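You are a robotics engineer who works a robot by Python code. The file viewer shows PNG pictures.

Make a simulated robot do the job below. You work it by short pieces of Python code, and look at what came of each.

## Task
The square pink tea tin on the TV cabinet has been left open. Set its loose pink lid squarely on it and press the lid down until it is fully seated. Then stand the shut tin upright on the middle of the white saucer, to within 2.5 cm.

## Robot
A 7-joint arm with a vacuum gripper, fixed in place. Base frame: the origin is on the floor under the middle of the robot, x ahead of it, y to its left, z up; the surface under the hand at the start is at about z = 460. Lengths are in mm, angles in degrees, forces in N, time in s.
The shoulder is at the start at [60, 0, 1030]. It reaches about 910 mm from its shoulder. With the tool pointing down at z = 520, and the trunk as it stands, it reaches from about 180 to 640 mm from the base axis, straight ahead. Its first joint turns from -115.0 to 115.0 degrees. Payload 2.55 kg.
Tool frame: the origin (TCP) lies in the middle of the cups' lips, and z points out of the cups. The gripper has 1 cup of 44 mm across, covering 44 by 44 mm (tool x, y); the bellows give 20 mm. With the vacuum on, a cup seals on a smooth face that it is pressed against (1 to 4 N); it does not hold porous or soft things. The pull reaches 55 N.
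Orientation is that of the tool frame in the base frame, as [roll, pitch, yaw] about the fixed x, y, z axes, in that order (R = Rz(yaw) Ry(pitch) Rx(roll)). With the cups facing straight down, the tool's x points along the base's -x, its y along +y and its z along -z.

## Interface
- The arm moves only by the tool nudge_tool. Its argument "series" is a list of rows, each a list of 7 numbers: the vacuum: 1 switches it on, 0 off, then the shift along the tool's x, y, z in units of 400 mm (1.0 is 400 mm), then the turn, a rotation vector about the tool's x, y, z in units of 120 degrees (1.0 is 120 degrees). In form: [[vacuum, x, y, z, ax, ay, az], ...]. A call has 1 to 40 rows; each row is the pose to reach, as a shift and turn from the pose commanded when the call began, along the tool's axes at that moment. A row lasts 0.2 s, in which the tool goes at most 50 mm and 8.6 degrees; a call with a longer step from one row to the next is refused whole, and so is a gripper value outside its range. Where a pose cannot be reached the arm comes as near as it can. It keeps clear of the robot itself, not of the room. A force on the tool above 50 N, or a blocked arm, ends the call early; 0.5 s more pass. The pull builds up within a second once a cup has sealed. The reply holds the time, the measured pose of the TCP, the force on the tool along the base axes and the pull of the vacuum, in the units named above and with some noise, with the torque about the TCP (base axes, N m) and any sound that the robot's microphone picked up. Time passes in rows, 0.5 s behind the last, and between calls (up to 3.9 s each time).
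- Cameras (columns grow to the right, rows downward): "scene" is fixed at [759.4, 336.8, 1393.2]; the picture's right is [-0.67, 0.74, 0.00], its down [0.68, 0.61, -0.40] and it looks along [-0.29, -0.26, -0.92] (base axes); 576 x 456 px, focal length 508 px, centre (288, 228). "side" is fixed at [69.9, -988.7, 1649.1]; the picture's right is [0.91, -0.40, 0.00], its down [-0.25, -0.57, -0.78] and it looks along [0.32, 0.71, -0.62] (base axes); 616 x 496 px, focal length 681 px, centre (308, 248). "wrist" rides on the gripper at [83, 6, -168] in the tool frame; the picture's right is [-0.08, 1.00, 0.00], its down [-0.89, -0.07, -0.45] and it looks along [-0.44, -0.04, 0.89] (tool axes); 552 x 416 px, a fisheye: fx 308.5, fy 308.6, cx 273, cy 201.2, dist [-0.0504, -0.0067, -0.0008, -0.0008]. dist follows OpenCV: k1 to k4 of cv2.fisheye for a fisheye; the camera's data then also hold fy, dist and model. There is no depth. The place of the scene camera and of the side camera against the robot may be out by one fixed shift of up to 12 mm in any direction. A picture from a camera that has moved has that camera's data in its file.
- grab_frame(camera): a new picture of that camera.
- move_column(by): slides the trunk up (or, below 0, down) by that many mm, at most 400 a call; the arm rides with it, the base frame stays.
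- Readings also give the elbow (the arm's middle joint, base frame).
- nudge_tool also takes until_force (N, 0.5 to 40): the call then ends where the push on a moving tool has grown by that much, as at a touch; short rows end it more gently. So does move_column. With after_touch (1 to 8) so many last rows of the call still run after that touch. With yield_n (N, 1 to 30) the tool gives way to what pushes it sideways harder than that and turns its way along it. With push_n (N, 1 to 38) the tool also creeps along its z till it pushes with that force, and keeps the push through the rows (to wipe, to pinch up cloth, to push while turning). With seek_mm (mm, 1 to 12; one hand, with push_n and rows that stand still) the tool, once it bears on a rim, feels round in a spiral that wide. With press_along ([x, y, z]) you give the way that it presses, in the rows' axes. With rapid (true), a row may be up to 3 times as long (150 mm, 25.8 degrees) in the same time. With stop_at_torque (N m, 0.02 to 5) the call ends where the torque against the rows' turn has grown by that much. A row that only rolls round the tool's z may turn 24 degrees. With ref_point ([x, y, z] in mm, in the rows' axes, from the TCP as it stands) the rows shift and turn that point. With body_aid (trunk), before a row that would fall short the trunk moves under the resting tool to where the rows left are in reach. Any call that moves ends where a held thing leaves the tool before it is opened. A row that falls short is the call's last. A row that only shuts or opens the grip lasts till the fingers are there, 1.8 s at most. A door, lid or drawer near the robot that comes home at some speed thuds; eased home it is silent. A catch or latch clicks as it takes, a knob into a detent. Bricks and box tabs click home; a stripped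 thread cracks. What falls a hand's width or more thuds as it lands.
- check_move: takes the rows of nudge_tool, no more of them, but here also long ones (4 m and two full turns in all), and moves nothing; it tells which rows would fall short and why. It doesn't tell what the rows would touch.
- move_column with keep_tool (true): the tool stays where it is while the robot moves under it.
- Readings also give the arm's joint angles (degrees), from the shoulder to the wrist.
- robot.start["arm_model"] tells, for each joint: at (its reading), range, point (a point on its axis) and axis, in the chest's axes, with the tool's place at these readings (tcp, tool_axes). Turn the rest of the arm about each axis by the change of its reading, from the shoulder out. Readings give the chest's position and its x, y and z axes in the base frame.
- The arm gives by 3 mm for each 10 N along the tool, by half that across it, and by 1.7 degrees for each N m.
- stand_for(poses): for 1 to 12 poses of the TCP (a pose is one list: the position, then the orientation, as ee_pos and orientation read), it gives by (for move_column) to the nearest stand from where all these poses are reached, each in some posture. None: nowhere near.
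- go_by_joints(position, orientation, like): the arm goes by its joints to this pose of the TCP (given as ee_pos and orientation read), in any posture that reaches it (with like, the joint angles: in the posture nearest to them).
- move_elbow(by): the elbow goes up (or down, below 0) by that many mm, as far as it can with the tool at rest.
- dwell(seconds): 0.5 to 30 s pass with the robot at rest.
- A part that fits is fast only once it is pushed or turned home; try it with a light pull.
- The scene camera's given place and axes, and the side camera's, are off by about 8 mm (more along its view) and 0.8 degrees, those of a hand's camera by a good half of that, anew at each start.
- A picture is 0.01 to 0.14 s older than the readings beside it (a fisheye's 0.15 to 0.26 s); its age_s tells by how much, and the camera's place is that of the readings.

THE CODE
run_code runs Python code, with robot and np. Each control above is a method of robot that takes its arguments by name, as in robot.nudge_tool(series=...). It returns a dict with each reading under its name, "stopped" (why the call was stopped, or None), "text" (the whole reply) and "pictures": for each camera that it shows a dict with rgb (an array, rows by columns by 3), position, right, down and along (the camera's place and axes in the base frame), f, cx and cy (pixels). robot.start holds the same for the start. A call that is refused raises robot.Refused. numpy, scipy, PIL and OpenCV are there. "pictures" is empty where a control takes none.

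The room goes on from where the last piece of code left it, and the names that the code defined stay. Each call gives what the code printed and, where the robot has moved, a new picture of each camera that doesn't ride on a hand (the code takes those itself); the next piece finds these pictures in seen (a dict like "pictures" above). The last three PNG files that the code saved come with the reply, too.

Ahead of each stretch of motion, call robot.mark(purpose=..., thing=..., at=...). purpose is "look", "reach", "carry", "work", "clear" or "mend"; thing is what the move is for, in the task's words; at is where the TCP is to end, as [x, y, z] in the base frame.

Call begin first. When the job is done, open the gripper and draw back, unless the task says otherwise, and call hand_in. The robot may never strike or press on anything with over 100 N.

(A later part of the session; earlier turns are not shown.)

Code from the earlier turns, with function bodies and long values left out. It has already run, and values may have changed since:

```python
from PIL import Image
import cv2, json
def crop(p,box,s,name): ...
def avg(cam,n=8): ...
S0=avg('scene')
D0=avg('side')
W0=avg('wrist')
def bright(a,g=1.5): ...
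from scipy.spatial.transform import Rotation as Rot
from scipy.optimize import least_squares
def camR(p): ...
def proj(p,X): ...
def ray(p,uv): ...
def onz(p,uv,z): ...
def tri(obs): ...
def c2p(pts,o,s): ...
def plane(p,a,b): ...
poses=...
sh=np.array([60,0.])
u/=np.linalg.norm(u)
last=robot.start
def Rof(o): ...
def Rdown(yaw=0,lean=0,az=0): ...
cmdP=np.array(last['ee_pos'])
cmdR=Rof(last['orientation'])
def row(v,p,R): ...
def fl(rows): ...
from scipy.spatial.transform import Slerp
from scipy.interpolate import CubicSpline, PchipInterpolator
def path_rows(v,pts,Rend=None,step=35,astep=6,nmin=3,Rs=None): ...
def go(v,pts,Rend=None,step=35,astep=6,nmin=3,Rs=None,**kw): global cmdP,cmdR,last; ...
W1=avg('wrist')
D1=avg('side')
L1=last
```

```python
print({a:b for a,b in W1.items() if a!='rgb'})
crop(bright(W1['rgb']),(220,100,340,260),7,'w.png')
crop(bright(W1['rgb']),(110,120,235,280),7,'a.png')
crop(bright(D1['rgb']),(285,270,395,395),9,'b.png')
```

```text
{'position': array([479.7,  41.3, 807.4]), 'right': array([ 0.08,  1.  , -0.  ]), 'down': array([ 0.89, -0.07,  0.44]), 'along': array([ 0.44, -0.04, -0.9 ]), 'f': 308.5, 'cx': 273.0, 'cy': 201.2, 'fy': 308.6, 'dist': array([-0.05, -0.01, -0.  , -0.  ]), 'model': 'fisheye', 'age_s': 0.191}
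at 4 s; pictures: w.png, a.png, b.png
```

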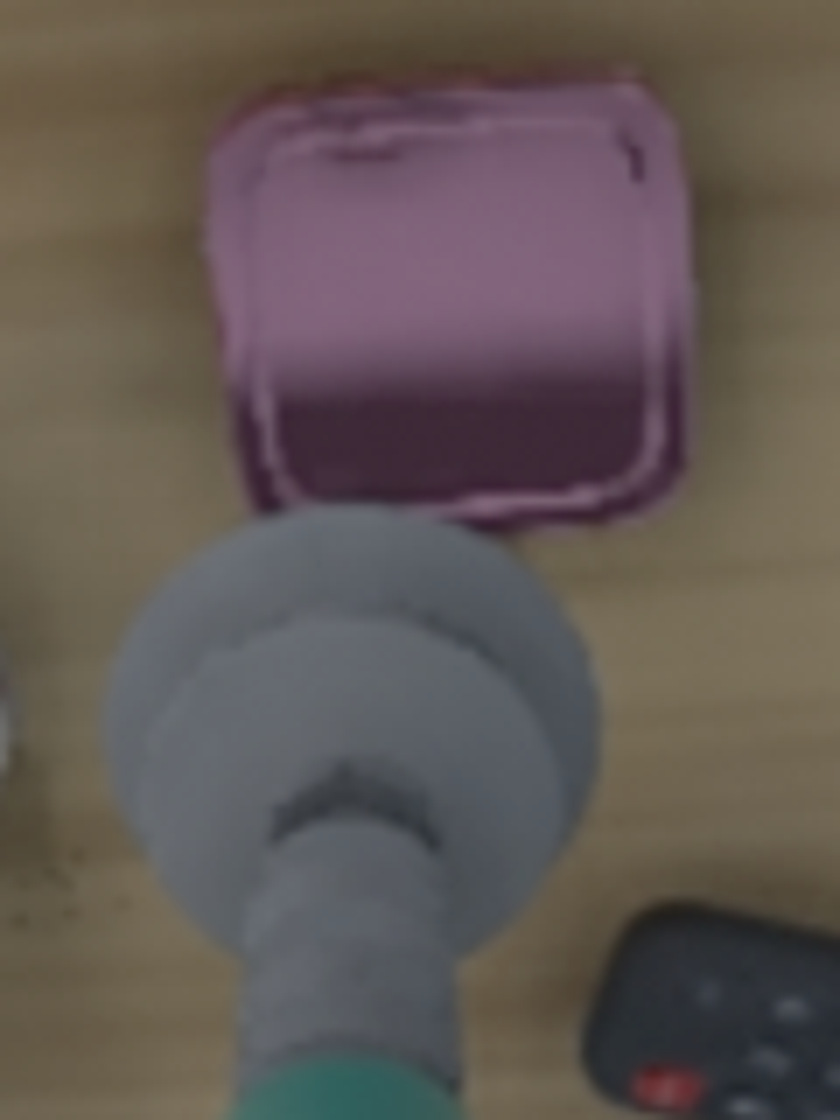

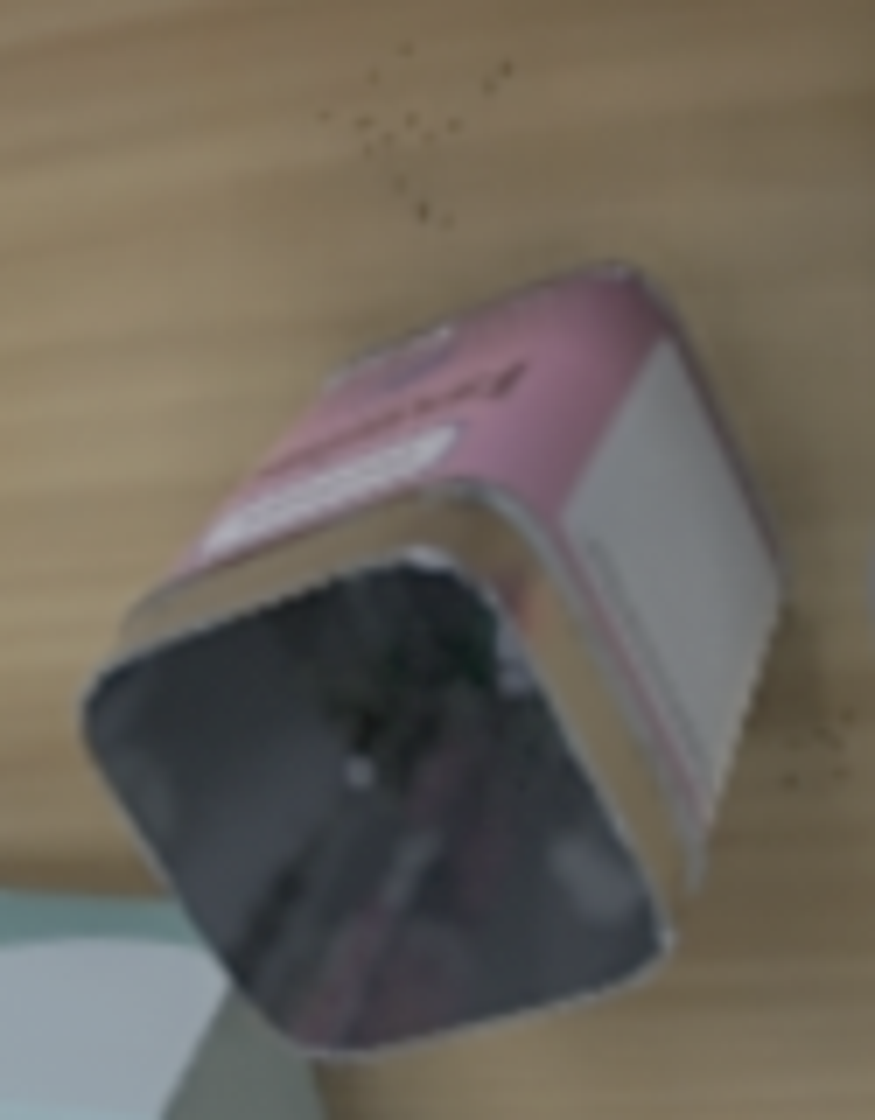

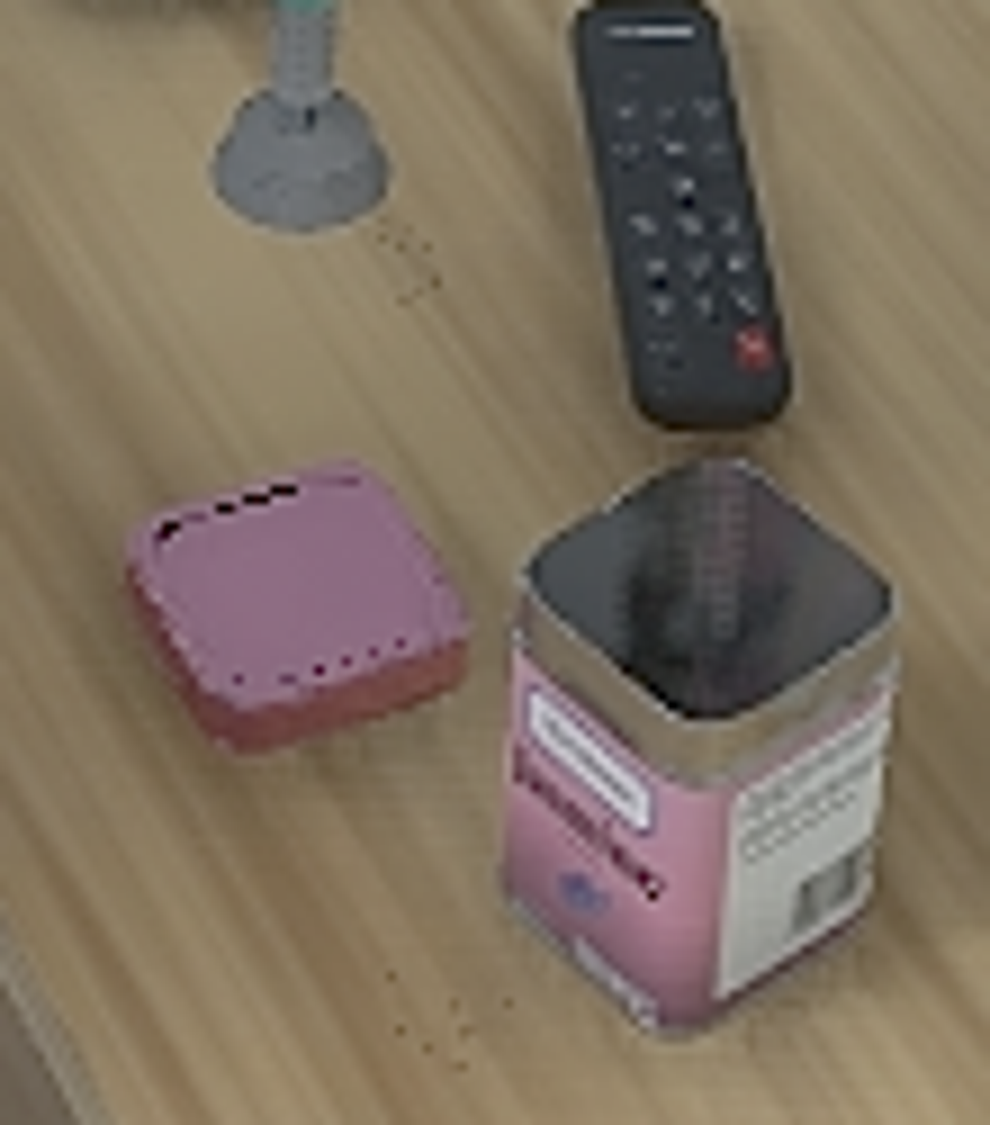

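```python
from scipy.spatial import ConvexHull
from scipy.ndimage import map_coordinates, gaussian_filter1d
def rsq(x,y,z,yaw,a,r,n=8):
    pts=[]
    for k in range(4):
        t=np.linspace(0,np.pi/2,n)+k*np.pi/2
        c=(a/2-r)*np.sqrt(2)*np.array([np.cos(np.pi/4+k*np.pi/2),np.sin(np.pi/4+k*np.pi/2)])
        arc=c+r*np.c_[np.cos(t),np.sin(t)]; pts.append(arc)
        d=np.array([-np.sin(t[-1]),np.cos(t[-1])])
        pts.append(arc[-1]+np.linspace(0,a-2*r,14)[1:-1,None]*d)
    q=np.vstack(pts); c,s=np.cos(np.radians(yaw)),np.sin(np.radians(yaw))
    return np.c_[x+c*q[:,0]-s*q[:,1],y+s*q[:,0]+c*q[:,1],np.full(len(q),z)]
def circ(x,y,z,r,n=72):
    t=np.arange(n)*2*np.pi/n; return np.c_[x+r*np.cos(t),y+r*np.sin(t),np.full(n,z)]
def corr(p,d):
    R=camR(p); q=dict(p); q['position']=p['position']+d[:3]@R
    R2=Rot.from_rotvec(np.radians(d[3:6])).as_matrix()@R
    q['right'],q['down'],q['along']=R2; return q
def hd(uv,pts):
    e=ConvexHull(uv).equations; return (pts@e[:,:2].T+e[:,2]).max(1)
def hullpts(uv,sp=2.5):
    h=uv[ConvexHull(uv).vertices]; h=np.vstack([h,h[:1]]); s=np.r_[0,np.cumsum(np.linalg.norm(np.diff(h,axis=0),axis=1))]
    f=lambda t:np.c_[np.interp(t%s[-1],s,h[:,0]),np.interp(t%s[-1],s,h[:,1])]
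    t=np.arange(0,s[-1],sp); d=f(t+1)-f(t-1); d/=np.linalg.norm(d,axis=1)[:,None]
    return f(t),np.c_[d[:,1],-d[:,0]]
def chan(p,kind):
    a=p['rgb'].astype(float); R,G,B=a[...,0],a[...,1],a[...,2]
    if kind=='dark': return -(R+G+B)/3
    if kind=='pink': return 100*(0.6*R+0.4*B-G)/((R+G+B)/3+5)
    if kind=='blue': return 100*(B-R)/((R+G+B)/3+5)
    if kind=='B': return B
def edges(p,uv,kind,w=3,thr=3,sp=2.5):
    c=chan(p,kind); q,n=hullpts(uv,sp); t=np.arange(-w-1,w+1.01,.1); out=[]
    for a,b in zip(q,n):
        P=a+t[:,None]*b
        if P.min()<1 or P[:,0].max()>c.shape[1]-2 or P[:,1].max()>c.shape[0]-2: continue
        g=-gaussian_filter1d(map_coordinates(c,[P[:,1],P[:,0]],order=1),5,order=1,mode='nearest')*10
        i=10+np.argmax(g[10:-10])
        if g[i]>thr and 10<i<len(t)-11: out.append(P[i])
    return np.array(out).reshape(-1,2)
# tool pose that belongs to a wrist picture
def toolpose_raw(L): return np.array(L['ee_pos']),Rof(L['orientation']).as_matrix()
for W,L in((W0,robot.start),(W1,L1)):
    p,R=toolpose_raw(L); print(np.round((W['position']-p)@R,2).tolist(),np.round(camR(W)@R,4).tolist())
for i in range(4):
    g=robot.grab_frame(camera='wrist'); w=g['pictures']['wrist']; print(w['position'].tolist(),w['along'].tolist(),list(g.keys()))
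```

```text
[81.29, 5.71, -165.37] [[-0.0768, 0.997, -0.0018], [-0.8922, -0.0695, -0.4462], [-0.4451, -0.0327, 0.8949]]
[80.79, 7.11, -167.69] [[-0.08, 0.9968, -0.0028], [-0.8922, -0.0729, -0.4457], [-0.4445, -0.0332, 0.8952]]
[479.7, 41.3, 807.4] [0.4429, -0.0363, -0.8959] ['stopped', 'text', 'taken', 'pictures']
[479.7, 41.3, 807.4] [0.4429, -0.0363, -0.8959] ['stopped', 'text', 'taken', 'pictures']
[479.7, 41.3, 807.4] [0.4429, -0.0363, -0.8959] ['stopped', 'text', 'taken', 'pictures']
[479.7, 41.3, 807.4] [0.4429, -0.0363, -0.8959] ['stopped', 'text', 'taken', 'pictures']
at 4 s; pictures: none, as the robot has not moved
```

```python
views={'W0':(W0,'w'),'W1':(W1,'w'),'S':(S0,'s'),'D':(D1,'d')}
par={'w':np.zeros(6),'s':np.zeros(6),'d':np.zeros(6),'vW0':np.zeros(6),'vW1':np.zeros(6),
     'tin':np.array([620,-80,570,15,70,12.]),'lid':np.array([567,45,478,0,75,14.]),'sau':np.array([660,342,478,72.]),'zt':np.array([460.]),
     'cup':np.array([22.]),'tb':np.array([74.])}
sig={'w':[3]*3+[.35]*3,'s':[9]*3+[.6]*3,'d':[9]*3+[.6]*3}
NOM={'position':np.array([81.0,5.9,-166.8]),**{k:W0[k] for k in('f','fy','cx','cy','dist','model')}}
NOM['right'],NOM['down'],NOM['along']=np.array([[-0.078,0.997,-0.001],[-0.8928,-0.0705,-0.4448],[-0.4435,-0.0345,0.8956]])
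def cam(name,P):
    p,k=views[name]; q=corr(p,P[k])
    return corr(q,P['v'+name]) if 'v'+name in P else q
def model(obj,P):
    if obj=='tin': return rsq(*P['tin'])
    if obj=='lid':
        l=P['lid'].copy(); top=rsq(*l); l[2]=P['zt'][0]; return np.vstack([top,rsq(*l)])
    if obj=='sau': return circ(*P['sau'])
    if obj=='tb':
        t=P['tin']; return rsq(t[0],t[1],P['zt'][0],t[3],P['tb'][0],t[5]+(P['tb'][0]-t[4])/2)
E={}
E['W1','tin']=c2p([(150,660),(300,590),(400,560),(470,585),(560,730),(650,910),(660,955),(520,1010),(340,1052),(285,1035),(160,860),(85,735),(95,692)],(110,120),7)
E['W0','tin']=c2p([(320,680),(560,590),(645,630),(668,840),(630,900),(400,985),(320,950),(277,760)],(330,125),8)
E['S','tin']=c2p([(103,322),(225,140),(290,107),(480,205),(503,250),(385,425),(300,460),(125,365)],(120,180),8)
E['D','tin']=c2p([(527,578),(660,475),(745,467),(880,575),(890,610),(760,708),(680,712),(550,615)],(285,270),9)
E['W1','lid']=c2p([(205,220),(235,450),(300,88),(560,68),(690,200),(692,440),(560,530),(222,130),(665,100),(670,505)],(220,100),7)
E['W0','lid']=c2p([(800,115),(950,120),(1020,200),(1000,410),(940,460),(790,468),(688,400),(700,200)],(330,125),8)
E['S','lid']=c2p([(722,605),(865,467),(950,465),(1095,595),(1095,680),(955,822),(865,825),(722,690)],(120,180),8)
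E['D','lid']=c2p([(170,507),(320,465),(400,490),(465,605),(440,692),(270,750),(200,720),(130,600)],(285,270),9)
E['W1','sau']=c2p([(990,317),(1034,375),(1015,435),(950,477),(909,430),(930,360)],(0,0),2)
E['W0','sau']=c2p([(820,432),(885,530),(850,660),(735,750),(680,670),(720,530)],(400,100),6)
E['S','sau']=c2p([(470,103),(835,480),(118,480),(220,740),(730,750),(720,205),(230,210)],(270,360),9)
cupE=c2p([(350,503),(105,730),(598,720),(180,575),(520,565),(130,820),(575,810)],(220,100),7)
fixed=[('S',np.array(robot.start['ee_pos']),np.array([130.8,49.])),('D',np.array(robot.start['ee_pos']),c2p((578,372),(290,310),11)),
       ('D',np.array([560.3,35,639.6]),c2p((301,170),(285,270),9)),('S',np.array([560.3,35,639.6]),np.array([222.,214.]))]
extra=[]
def solve(show=True):
    keys=list(par); sz=np.cumsum([0]+[len(par[k]) for k in keys])
    un=lambda x:{k:x[sz[i]:sz[i+1]] for i,k in enumerate(keys)}
    def res(x):
        P=un(x); r=[P[k]/np.array(s) for k,s in sig.items()]
        r+=[P[k]/np.array([.8]*3+[.12]*3) for k in P if k[0]=='v']
        C={n:cam(n,P) for n in views}; M={}
        for (n,o),pts in E.items():
            if o not in M: M[o]=model(o,P)
            r.append(hd(proj(C[n],M[o]),pts)/.4*min(1,np.sqrt(16/len(pts))))
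        r.append(hd(proj(corr(NOM,P['w']),circ(0,0,-.5,P['cup'][0])),cupE)/.4*min(1,np.sqrt(16/len(cupE)))); r.append((P['cup']-22)/.15)
        for n,X,uv in fixed: r.append((proj(C[n],X)[0]-uv)/.8)
        r.append((P['zt']-460)/5); r.append((P['tb']-74)/5)
        for f in extra: r.append(f(P,C))
        return np.concatenate(r)
    s=least_squares(res,np.concatenate([par[k] for k in keys]),loss='soft_l1',diff_step=None,max_nfev=40,x_scale='jac')
    par.update({k:v.copy() for k,v in un(s.x).items()})
    sd=un(np.sqrt(np.diag(np.linalg.pinv(s.jac.T@s.jac))))
    if show:
        for k in keys: print(k,par[k],sd[k])
        print({k:(len(v),round(float(np.std(hd(proj(cam(k[0],par),model(k[1],par)),v))),2)) for k,v in E.items()})
solve()
def overlay(name,objs,box,s,fn,more=[],img=None):
    p=cam(name,par); im=np.array(Image.fromarray(bright((img or p)['rgb'])).crop(box).resize(((box[2]-box[0])*s,(box[3]-box[1])*s),Image.BICUBIC))
    T=lambda uv:np.round((uv+.5-np.array(box[:2]))*s-.5).astype(np.int32)
    for o in objs:
        uv=proj(p,model(o,par)); cv2.polylines(im,[T(uv[ConvexHull(uv).vertices])],True,(0,255,0),1)
        for q in E.get((name,o),[]): cv2.circle(im,tuple(int(a) for a in T(q)),2,(255,255,0),-1)
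    for X in more: cv2.polylines(im,[T(proj(p,X))],True,(0,255,255),1)
    Image.fromarray(im).save(fn)
KIND={'tin':('dark',4),'lid':('pink',2),'sau':('blue',4)}
def refine(keys,w=1.5):
    for n,o in keys:
        p=cam(n,par); e=edges(p,proj(p,model(o,par)),KIND[o][0],w,KIND[o][1])
        if views[n][1]=='w': e=e[hd(proj(corr(NOM,par['w']),np.vstack([circ(0,0,0,23.5),circ(0,0,-130,14)])),e)>1]
        E[n,o]=e
refine(list(E)); solve()
overlay('W1',['tin','lid','tb'],(110,100,340,280),5,'w.png')
overlay('D',['tin','lid','tb'],(285,300,395,395),9,'b.png')
overlay('S',['tin','lid','tb'],(120,180,270,295),7,'a.png')
```

```text
w [ 2.85 -3.83 -5.35  0.15  0.13 -0.36] [0.7  0.87 1.52 0.26 0.2  0.26]
s [ 0.96 -0.69 -2.73 -0.07 -1.02  0.35] [5.8  5.41 4.08 0.35 0.37 0.23]
d [  0.5  -10.43   1.37   0.03  -0.49   0.27] [6.11 6.67 6.75 0.26 0.24 0.42]
vW0 [ 0.27  0.2   0.19  0.06  0.03 -0.06] [0.77 0.77 0.79 0.13 0.1  0.11]
vW1 [ 0.39 -0.93 -0.   -0.07 -0.05  0.03] [0.8  1.09 0.74 0.13 0.11 0.1 ]
tin [621.34 -76.34 572.71  15.26  70.25  12.8 ] [1.02 0.88 1.49 0.61 0.44 1.02]
lid [570.39  50.19 475.91  -0.52  75.6   12.56] [1.3  1.12 2.27 0.51 0.77 1.26]
sau [666.47 357.4  473.35  68.34] [2.25 2.34 2.69 0.45]
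zt [459.69] [1.99]
cup [21.83] [0.18]
tb [74.] [5.]
{('W1', 'tin'): (13, 0.53), ('W0', 'tin'): (8, 0.24), ('S', 'tin'): (8, 0.45), ('D', 'tin'): (8, 0.32), ('W1', 'lid'): (10, 0.41), ('W0', 'lid'): (8, 0.38), ('S', 'lid'): (8, 0.17), ('D', 'lid'): (8, 0.26), ('W1', 'sau'): (6, 0.24), ('W0', 'sau'): (6, 0.2), ('S', 'sau'): (7, 0.42)}
w [ 4.23 -3.82 -5.91  0.15  0.53 -0.11] [0.75 0.74 1.55 0.22 0.22 0.23]
s [-3.92 -3.65  0.5   0.06 -1.26  0.39] [5.4  4.98 3.51 0.31 0.33 0.23]
d [  1.86 -13.67   2.88   0.2   -0.39   0.56] [5.85 6.66 6.53 0.25 0.23 0.4 ]
vW0 [ 0.51  0.38 -0.98  0.08 -0.01 -0.05] [0.84 0.81 1.38 0.13 0.1  0.1 ]
vW1 [ 0.54 -1.7   1.64 -0.08 -0.01  0.04] [0.89 1.31 1.5  0.14 0.1  0.1 ]
tin [620.73 -76.88 572.99  15.06  70.63  13.59] [1.08 0.89 1.51 0.45 0.33 0.65]
lid [569.55  48.78 472.23   0.26  77.03  15.01] [1.39 1.15 2.15 0.51 0.58 0.82]
sau [666.26 355.96 469.48  69.25] [2.38 2.26 2.52 0.36]
zt [459.65] [1.96]
cup [21.89] [0.17]
tb [74.] [5.]
{('W1', 'tin'): (92, 0.36), ('W0', 'tin'): (65, 0.28), ('S', 'tin'): (56, 0.19), ('D', 'tin'): (40, 0.23), ('W1', 'lid'): (70, 0.72), ('W0', 'lid'): (58, 0.35), ('S', 'lid'): (51, 0.43), ('D', 'lid'): (43, 0.36), ('W1', 'sau'): (90, 0.21), ('W0', 'sau'): (55, 0.2), ('S', 'sau'): (91, 0.15)}
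at 4 s; pictures: w.png, b.png, a.png
```

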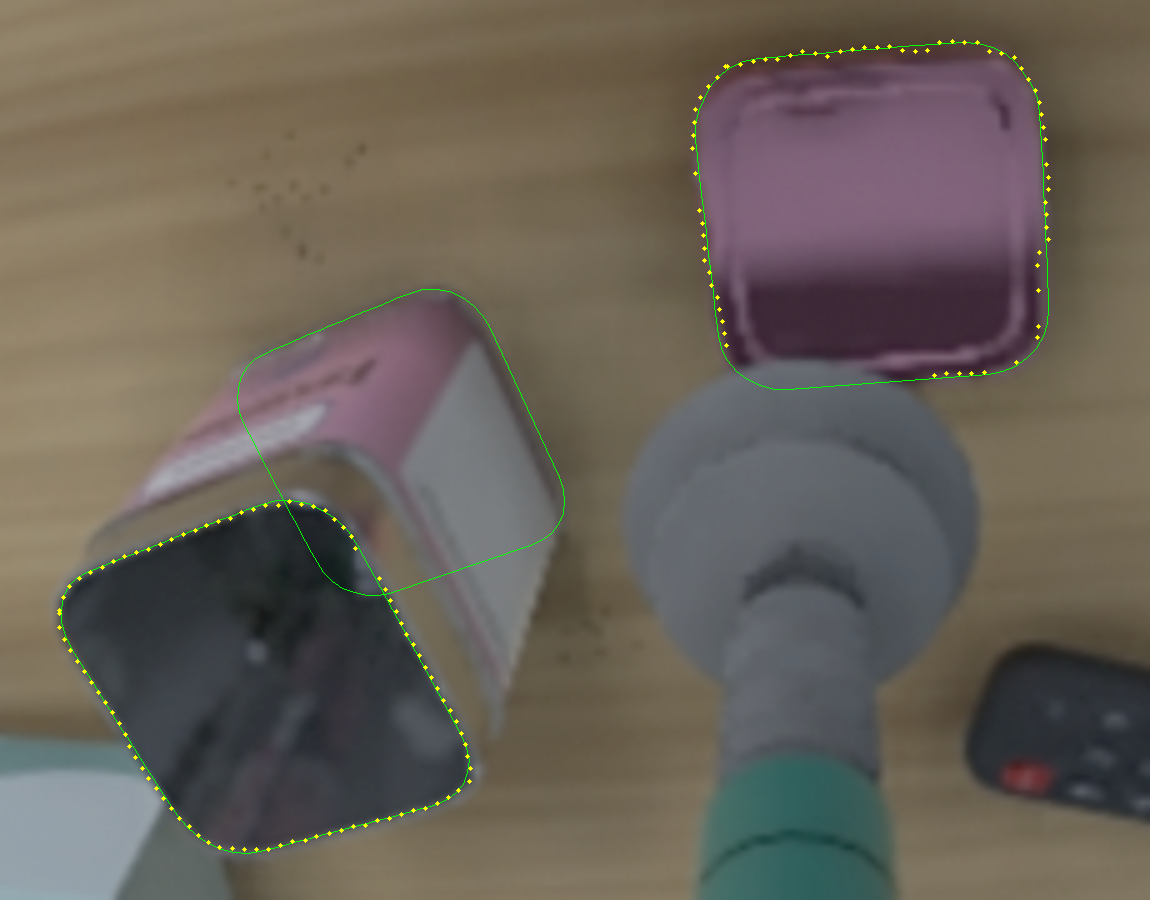

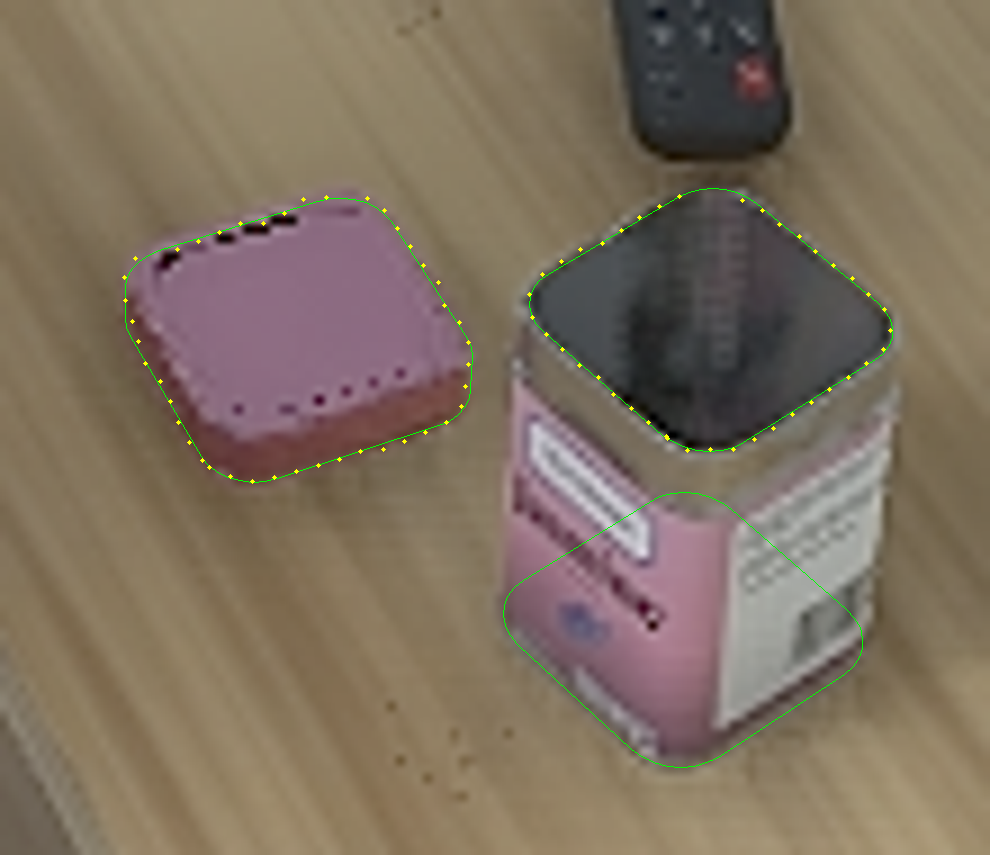

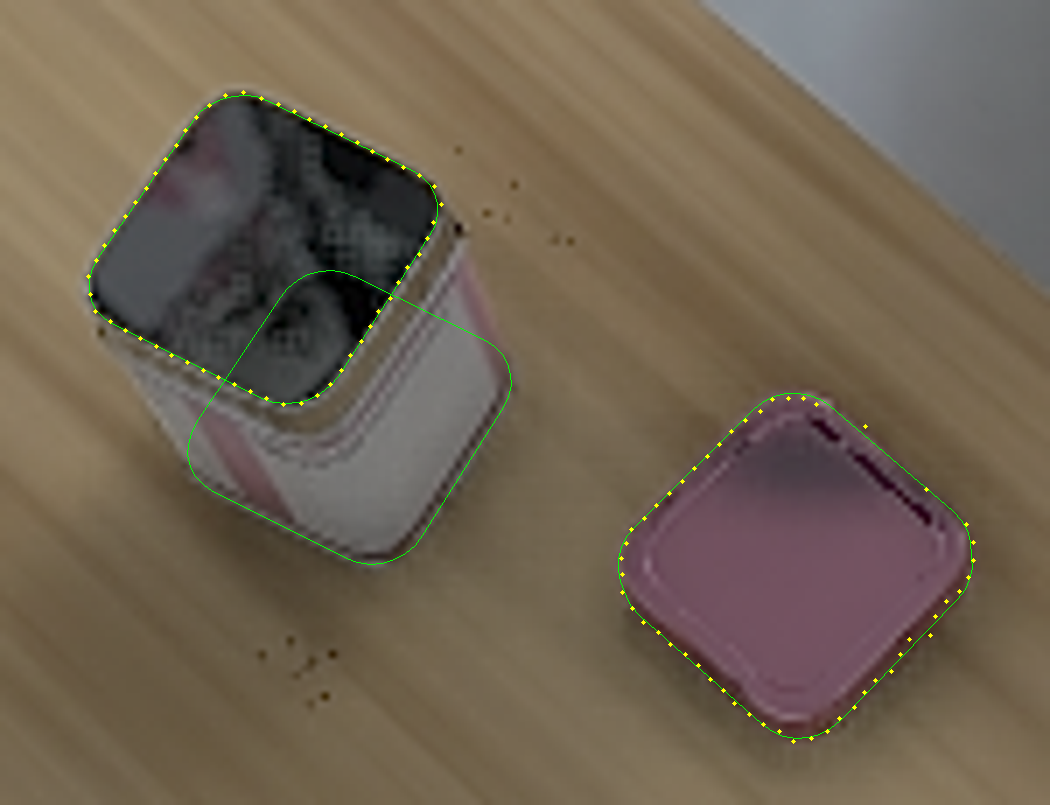

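```python
robot.mark(purpose='reach',thing='pink lid',at=[570,49,476])
go(0,[[570,49,496]],Rdown())
W2=avg('wrist'); S2=avg('scene'); D2=avg('side'); L2=last
print(W2['position'],W2['along'].tolist())
views['W2']=(W2,'w'); par['vW2']=np.zeros(6)
overlay('W2',['tin','lid','tb','sau'],(0,0,552,416),2,'w.png')
crop(bright(W2['rgb']),(190,110,350,270),7,'a.png')
```

```text
time_s: 5.7
ee_pos: [569.4, 48.5, 496.2]
orientation: [-179.8, -0.1, -180.0]
contact_force: [0.6, 0.5, -0.6]
moment: [0.02, 0.02, 0.0]
pull: 0.1
joint angles: [-5.5, 76.9, 19.2, 50.1, 0.0, 33.9, 5.5]
elbow: [366.6, 28.5, 1013.5]
joints allow a turn about the tool's z of: [160.0, -170.0]
trunk travel left (down, up): [-582.0, 408.0]
chest position: [2.1, 0.8, 1029.5]
chest axes: [[1.0, 0.0, -0.0016], [0.0, 1.0, -0.0013], [0.0016, 0.0013, 1.0]]
[487.4  56.1 664.8] [0.442, -0.0373, -0.8962]
at 6 s; pictures: scene, side, w.png, a.png
```

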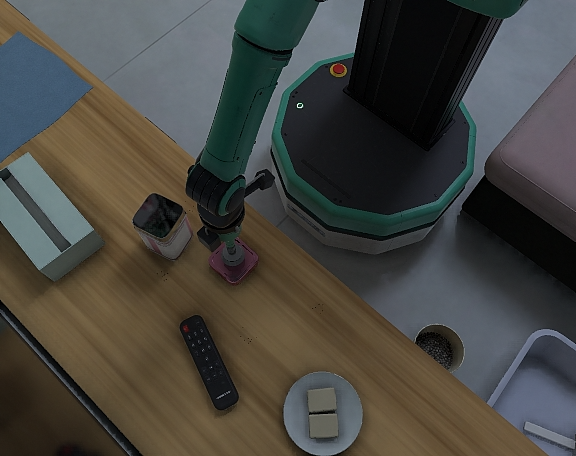

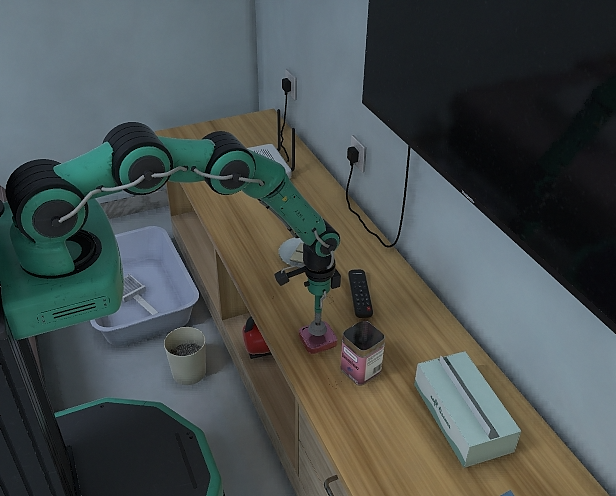

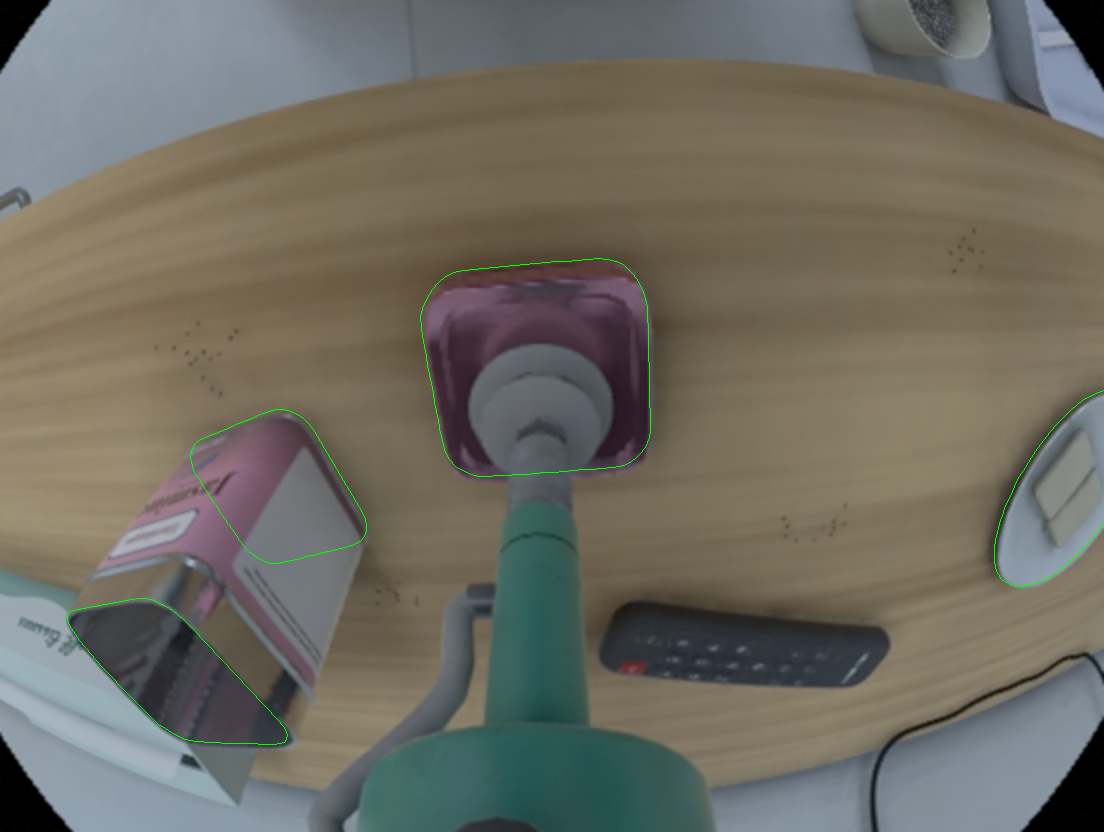

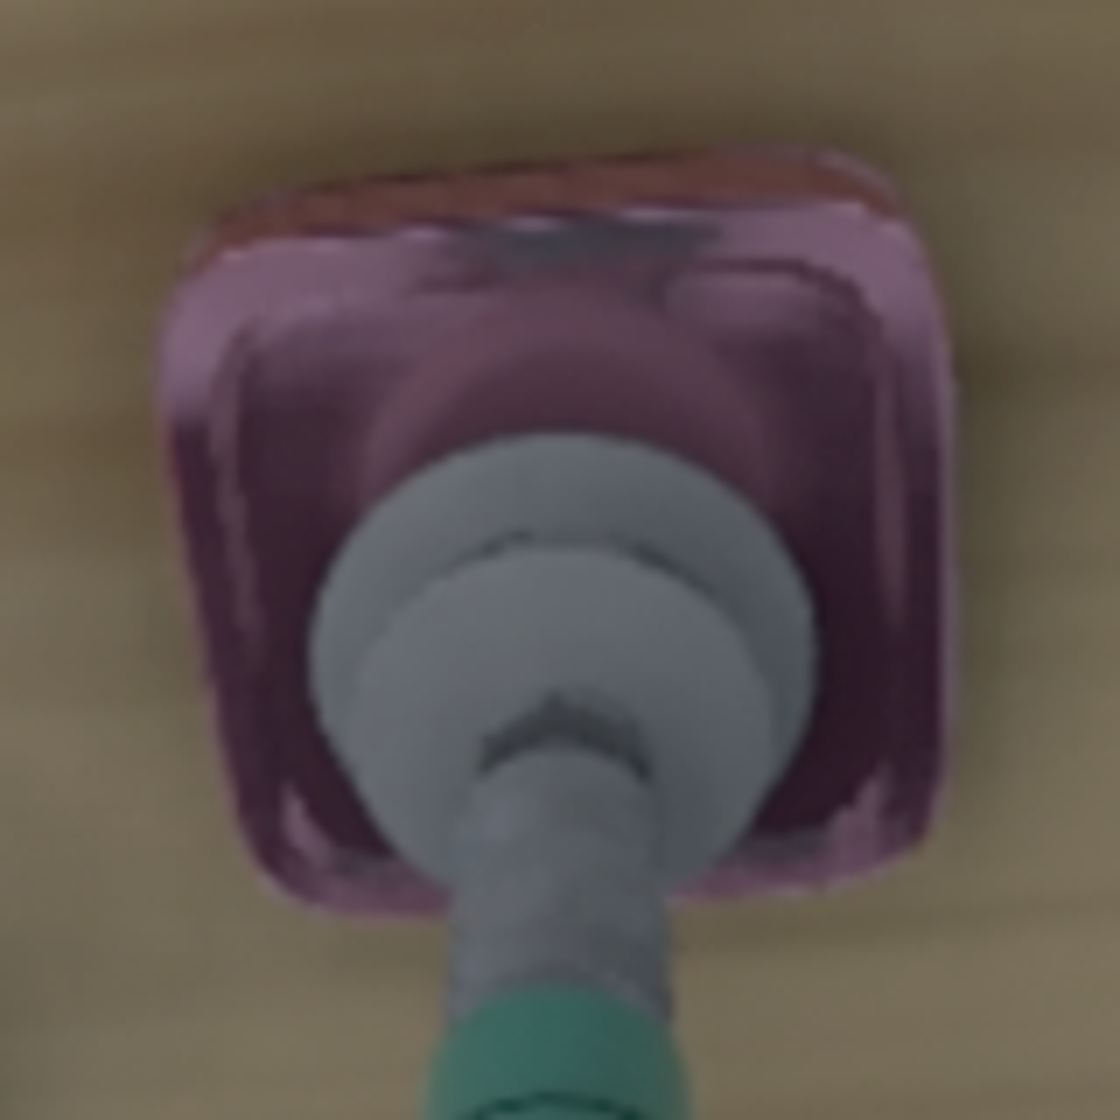

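```python
_model=model
def model(obj,P):
    if obj=='lidtop': return rsq(*P['lid'])
    return _model(obj,P)
E['W1','lid']=c2p([(205,220),(235,450),(300,88),(560,68),(690,200),(692,440),(560,530),(222,130),(665,100),(670,505)],(220,100),7)
E['W0','lid']=c2p([(800,115),(950,120),(1020,200),(1000,410),(940,460),(790,468),(688,400),(700,200)],(330,125),8)
E['S','lid']=c2p([(722,605),(865,467),(950,465),(1095,595),(1095,680),(955,822),(865,825),(722,690)],(120,180),8)
E['D','lid']=c2p([(170,507),(320,465),(400,490),(465,605),(440,692),(270,750),(200,720),(130,600)],(285,270),9)
E['D','lidtop']=c2p([(260,708),(440,652),(190,675)],(285,270),9)
E['W2','lid']=c2p([(320,183),(520,160),(760,143),(952,380),(957,600),(950,780),(820,897),(700,910),(380,920),(235,820),(190,600),(157,400),(915,862),(275,893),(880,178),(215,225)],(190,110),7)
E['W2','lidtop']=c2p([(300,237),(520,217),(800,198)],(190,110),7)
refine([('W2','sau')],3)
cupE=edges(W2,proj(corr(NOM,par['w']),circ(0,0,-.5,22)),'B',2,4); cupE=cupE[cupE[:,1]<215]
solve(False)
overlay('W2',['tin','tb'],(25,195,195,385),6,'w.png')
solve()
overlay('W2',['lid','lidtop'],(190,110,350,270),7,'a.png')
```

```text
w [ 4.33 -4.06 -3.18  0.09  0.65 -0.04] [0.65 0.58 1.15 0.18 0.2  0.22]
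s [-7.17 -3.98 -0.41  0.15 -1.45  0.31] [6.04 5.13 3.1  0.32 0.37 0.2 ]
d [ -1.06 -15.36   2.76   0.29  -0.52   0.61] [5.82 6.5  6.86 0.24 0.23 0.42]
vW0 [ 1.36  0.61 -1.74  0.2  -0.04 -0.07] [1.18 0.97 1.79 0.18 0.1  0.1 ]
vW1 [ 0.82 -1.15  0.45 -0.09 -0.02  0.02] [0.84 0.98 0.72 0.14 0.1  0.08]
tin [621.31 -76.94 572.02  15.08  70.56  13.56] [0.84 0.83 1.23 0.45 0.33 0.65]
lid [570.33  48.65 474.96  -0.47  75.22  12.46] [0.95 0.88 1.69 0.37 0.47 0.52]
sau [667.57 356.62 466.23  69.58] [1.84 1.86 1.91 0.33]
zt [456.08] [1.78]
cup [22.07] [0.13]
tb [74.] [5.]
vW2 [-0.63 -0.33 -0.02 -0.05  0.06  0.04] [0.86 0.77 0.68 0.12 0.11 0.09]
{('W1', 'tin'): (92, 0.38), ('W0', 'tin'): (65, 0.27), ('S', 'tin'): (56, 0.2), ('D', 'tin'): (40, 0.22), ('W1', 'lid'): (10, 0.53), ('W0', 'lid'): (8, 0.32), ('S', 'lid'): (8, 0.26), ('D', 'lid'): (8, 0.34), ('W1', 'sau'): (90, 0.2), ('W0', 'sau'): (55, 0.21), ('S', 'sau'): (91, 0.16), ('D', 'lidtop'): (3, 0.38), ('W2', 'lid'): (16, 0.5), ('W2', 'lidtop'): (3, 0.14), ('W2', 'sau'): (67, 0.22)}
at 6 s; pictures: w.png, a.png
```

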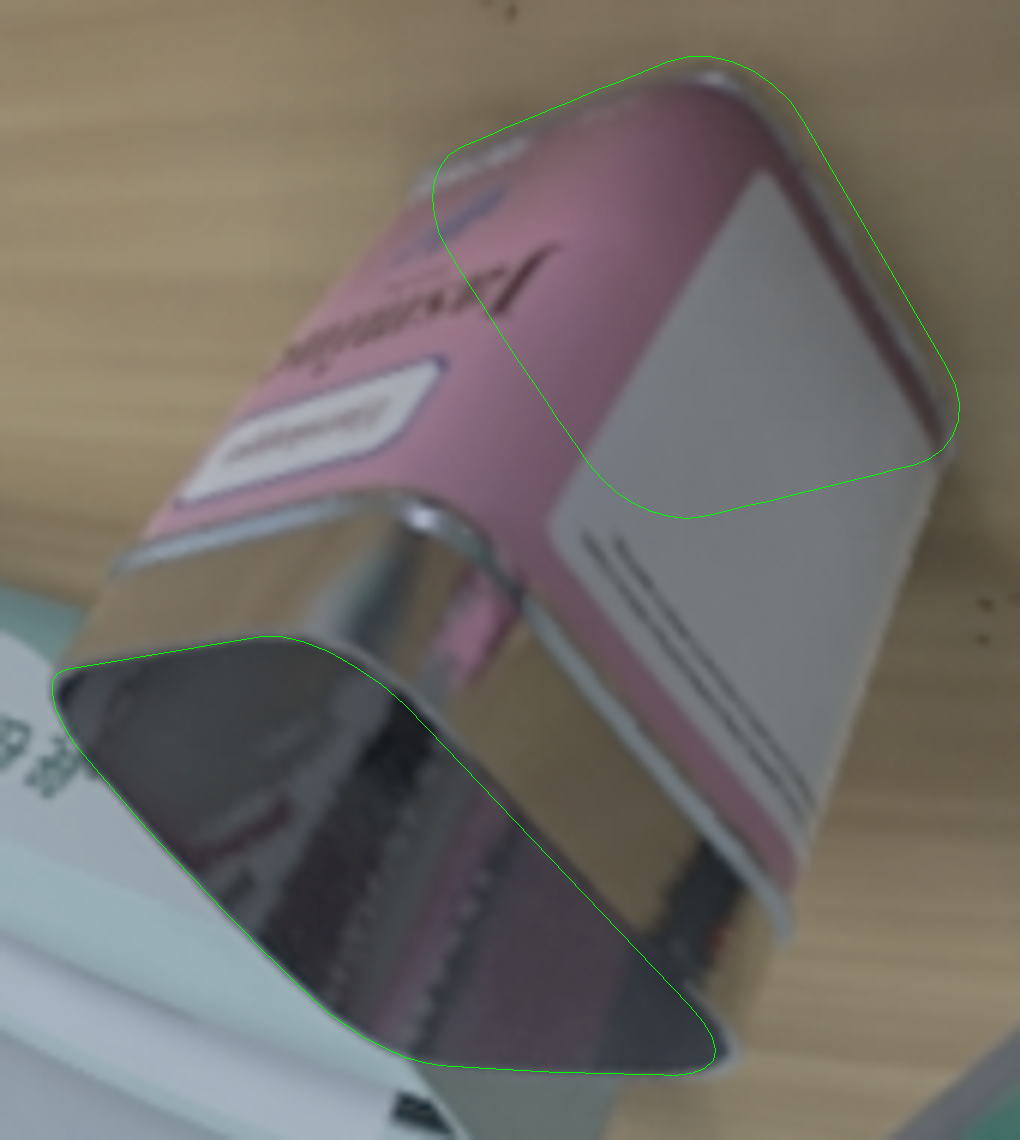

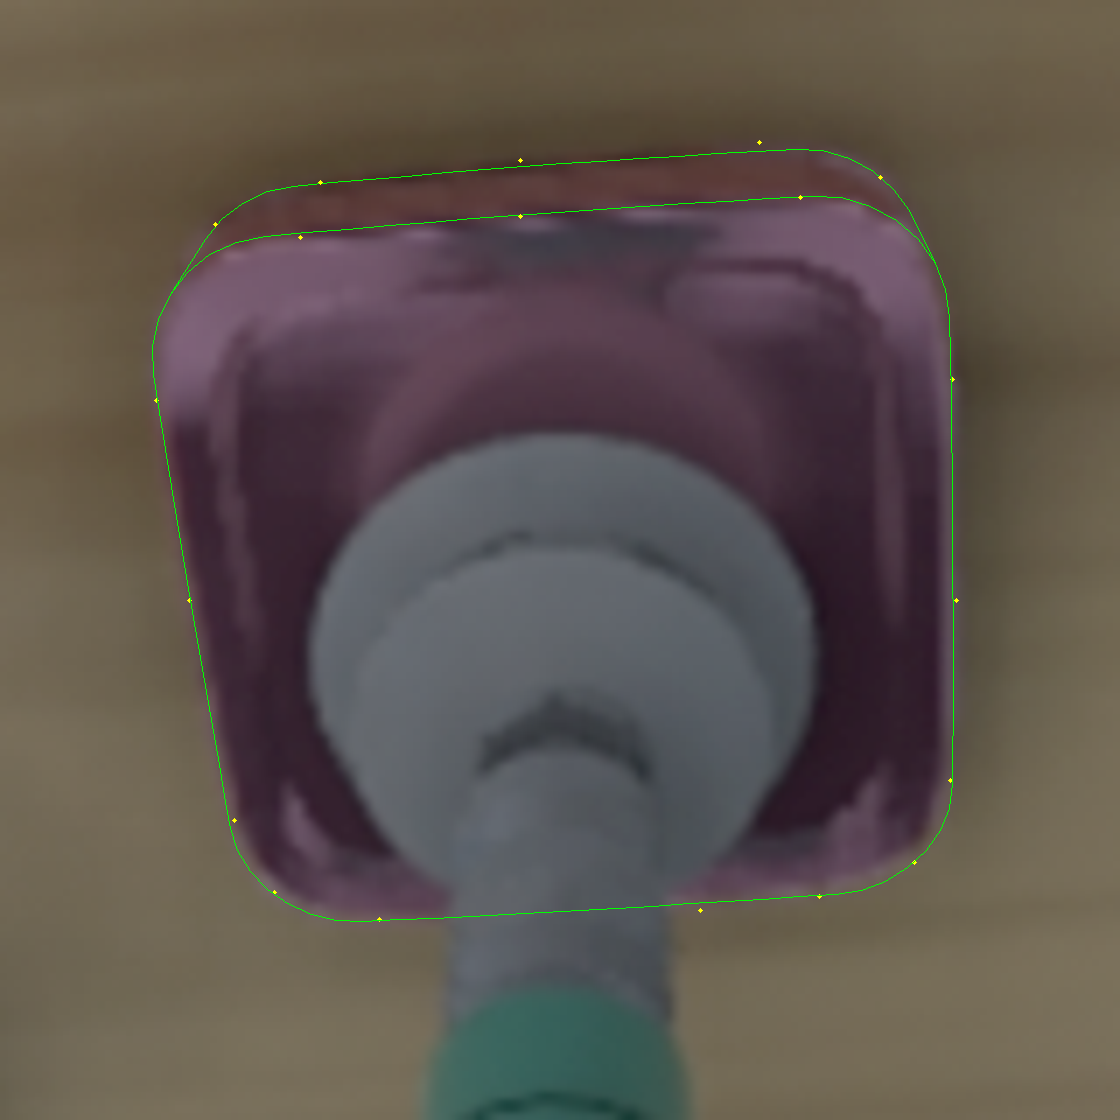

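```python
robot.mark(purpose='reach',thing='pink lid',at=[571,48.7,474])
go(1,[[571.2,48.7,469]],step=5,until_force=3.5)
W3=avg('wrist'); L3=last
print(W3['position'],W3['along'].tolist())
crop(bright(W3['rgb']),(190,120,350,280),7,'a.png')
```

```text
time_s: 7.5
ee_pos: [570.3, 47.6, 486.4]
orientation: [-179.9, 0.0, 180.0]
contact_force: [-0.1, 0.4, -0.2]
moment: [-0.03, -0.02, 0.03]
pull: 55.1
joint angles: [-5.3, 80.1, 18.1, 47.3, 0.1, 34.4, 5.1]
elbow: [361.7, 29.3, 998.7]
joints allow a turn about the tool's z of: [160.0, -170.0]
trunk travel left (down, up): [-582.0, 408.0]
chest position: [-2.4, 0.9, 1029.3]
chest axes: [[1.0, 0.0, 0.0023], [0.0, 1.0, -0.001], [-0.0023, 0.001, 1.0]]
stopped in row 6: the force on the tool changed by as much as was asked; the commanded pose now lies on the row's line, as far along as the tool got
[486.1  53.8 654.9] [0.4449, -0.0345, -0.895]
at 8 s; pictures: scene, side, a.png
```

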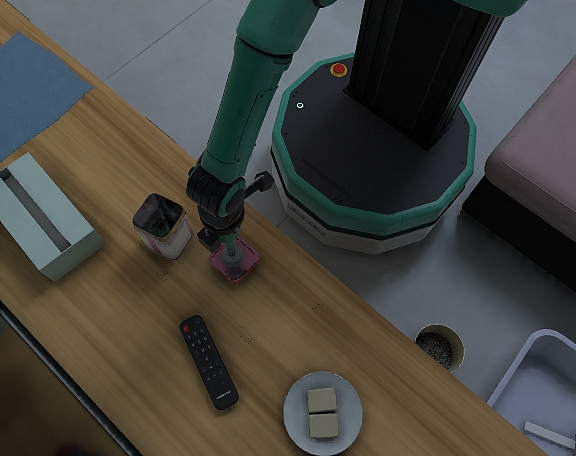

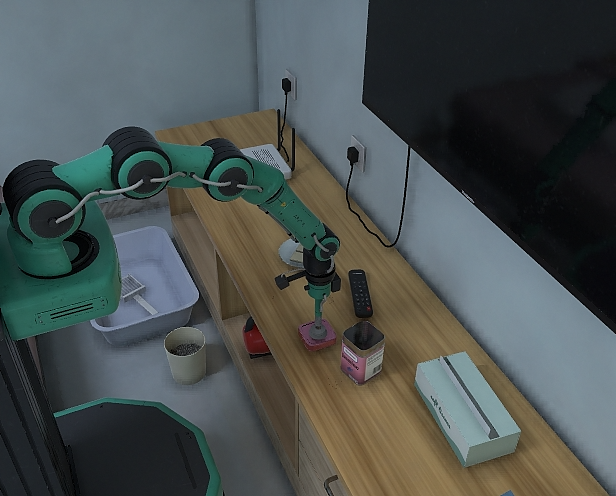

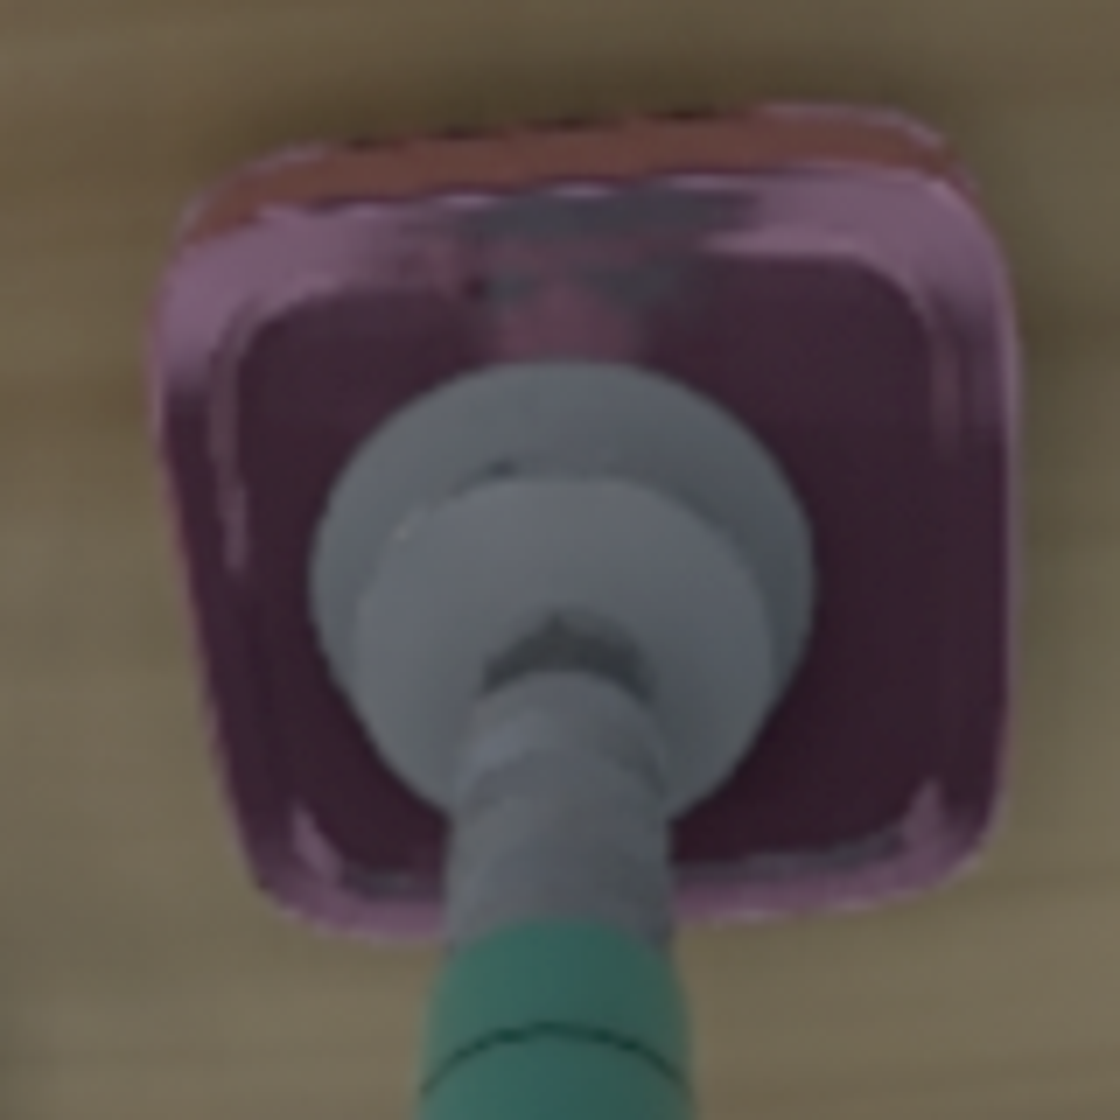

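```python
sil=c2p([(330,142),(560,120),(780,100),(1021,350),(1021,560),(1011,780),(850,912),(720,925),(400,945),(243,840),(187,580),(147,380),(975,875),(285,918),(935,127),(205,188)],(190,120),7)
top=c2p([(330,205),(570,184),(820,162)],(190,120),7)
def heldmodel(x):
    t=rsq(x[0],x[1],x[2],x[3],x[4],x[5]); b=t+[0,0,x[6]]; return t,b
def fitheld(sil,top):
    c=corr(NOM,par['w'])
    def r(x):
        t,b=heldmodel(x)
        return np.r_[hd(proj(c,np.vstack([t,b])),sil)/.4,hd(proj(c,t),top)/.4,(x[2]-0)/.7,(x[4]-75.2)/.7]
    s=least_squares(r,[0,2,0,0,75,13,18]); print(s.x,s.fun); return s.x
H=fitheld(sil,top)
```

```text
[ 0.41  3.51  0.66 -0.42 73.69 11.25 21.2 ] [-0.32 -0.33  0.6   1.22  0.57 -2.49  0.13  1.05  0.57 -2.1  -0.71  0.38 -0.88 -0.44 -0.52  1.61 -0.01 -0.51  0.42  0.94 -2.16]
at 8 s; pictures: none, as the robot has not moved
```

```python
cmdP=np.array([570.4,48.9,486.4]); cmdR=Rdown()
robot.mark(purpose='carry',thing='pink lid',at=[622.6,-80.3,590])
go(1,[[572,44,570],[585,12,618],[614,-60,618],[622.6,-80.3,603]],Rdown(15),step=30)
W4=avg('wrist'); S4=avg('scene'); D4=avg('side'); L4=last
print(W4['position'],W4['along'].tolist())
views['W4']=(W4,'w'); par['vW4']=np.zeros(6)
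overlay('W4',['tin','tb'],(190,90,350,280),6,'w.png')
crop(bright(S4['rgb']),(115,165,215,270),10,'a.png')
crop(bright(D4['rgb']),(320,290,410,390),10,'b.png')
```

```text
time_s: 11.7
ee_pos: [624.5, -80.1, 599.0]
orientation: [180.0, 0.1, -165.1]
contact_force: [-0.3, 0.4, -0.5]
moment: [0.02, 0.02, 0.03]
pull: 54.9
joint angles: [8.2, 72.9, 12.5, 45.8, 0.1, 48.8, -23.0]
elbow: [364.6, -45.8, 1051.1]
joints allow a turn about the tool's z of: [190.0, -150.0]
trunk travel left (down, up): [-582.0, 408.0]
chest position: [-2.7, 1.2, 1029.3]
chest axes: [[1.0, 0.0, 0.0026], [0.0, 1.0, -0.0013], [-0.0026, 0.0013, 1.0]]
[541.7 -94.7 768.7] [0.4413, 0.079, -0.8939]
at 12 s; pictures: scene, side, w.png, a.png, b.png
```

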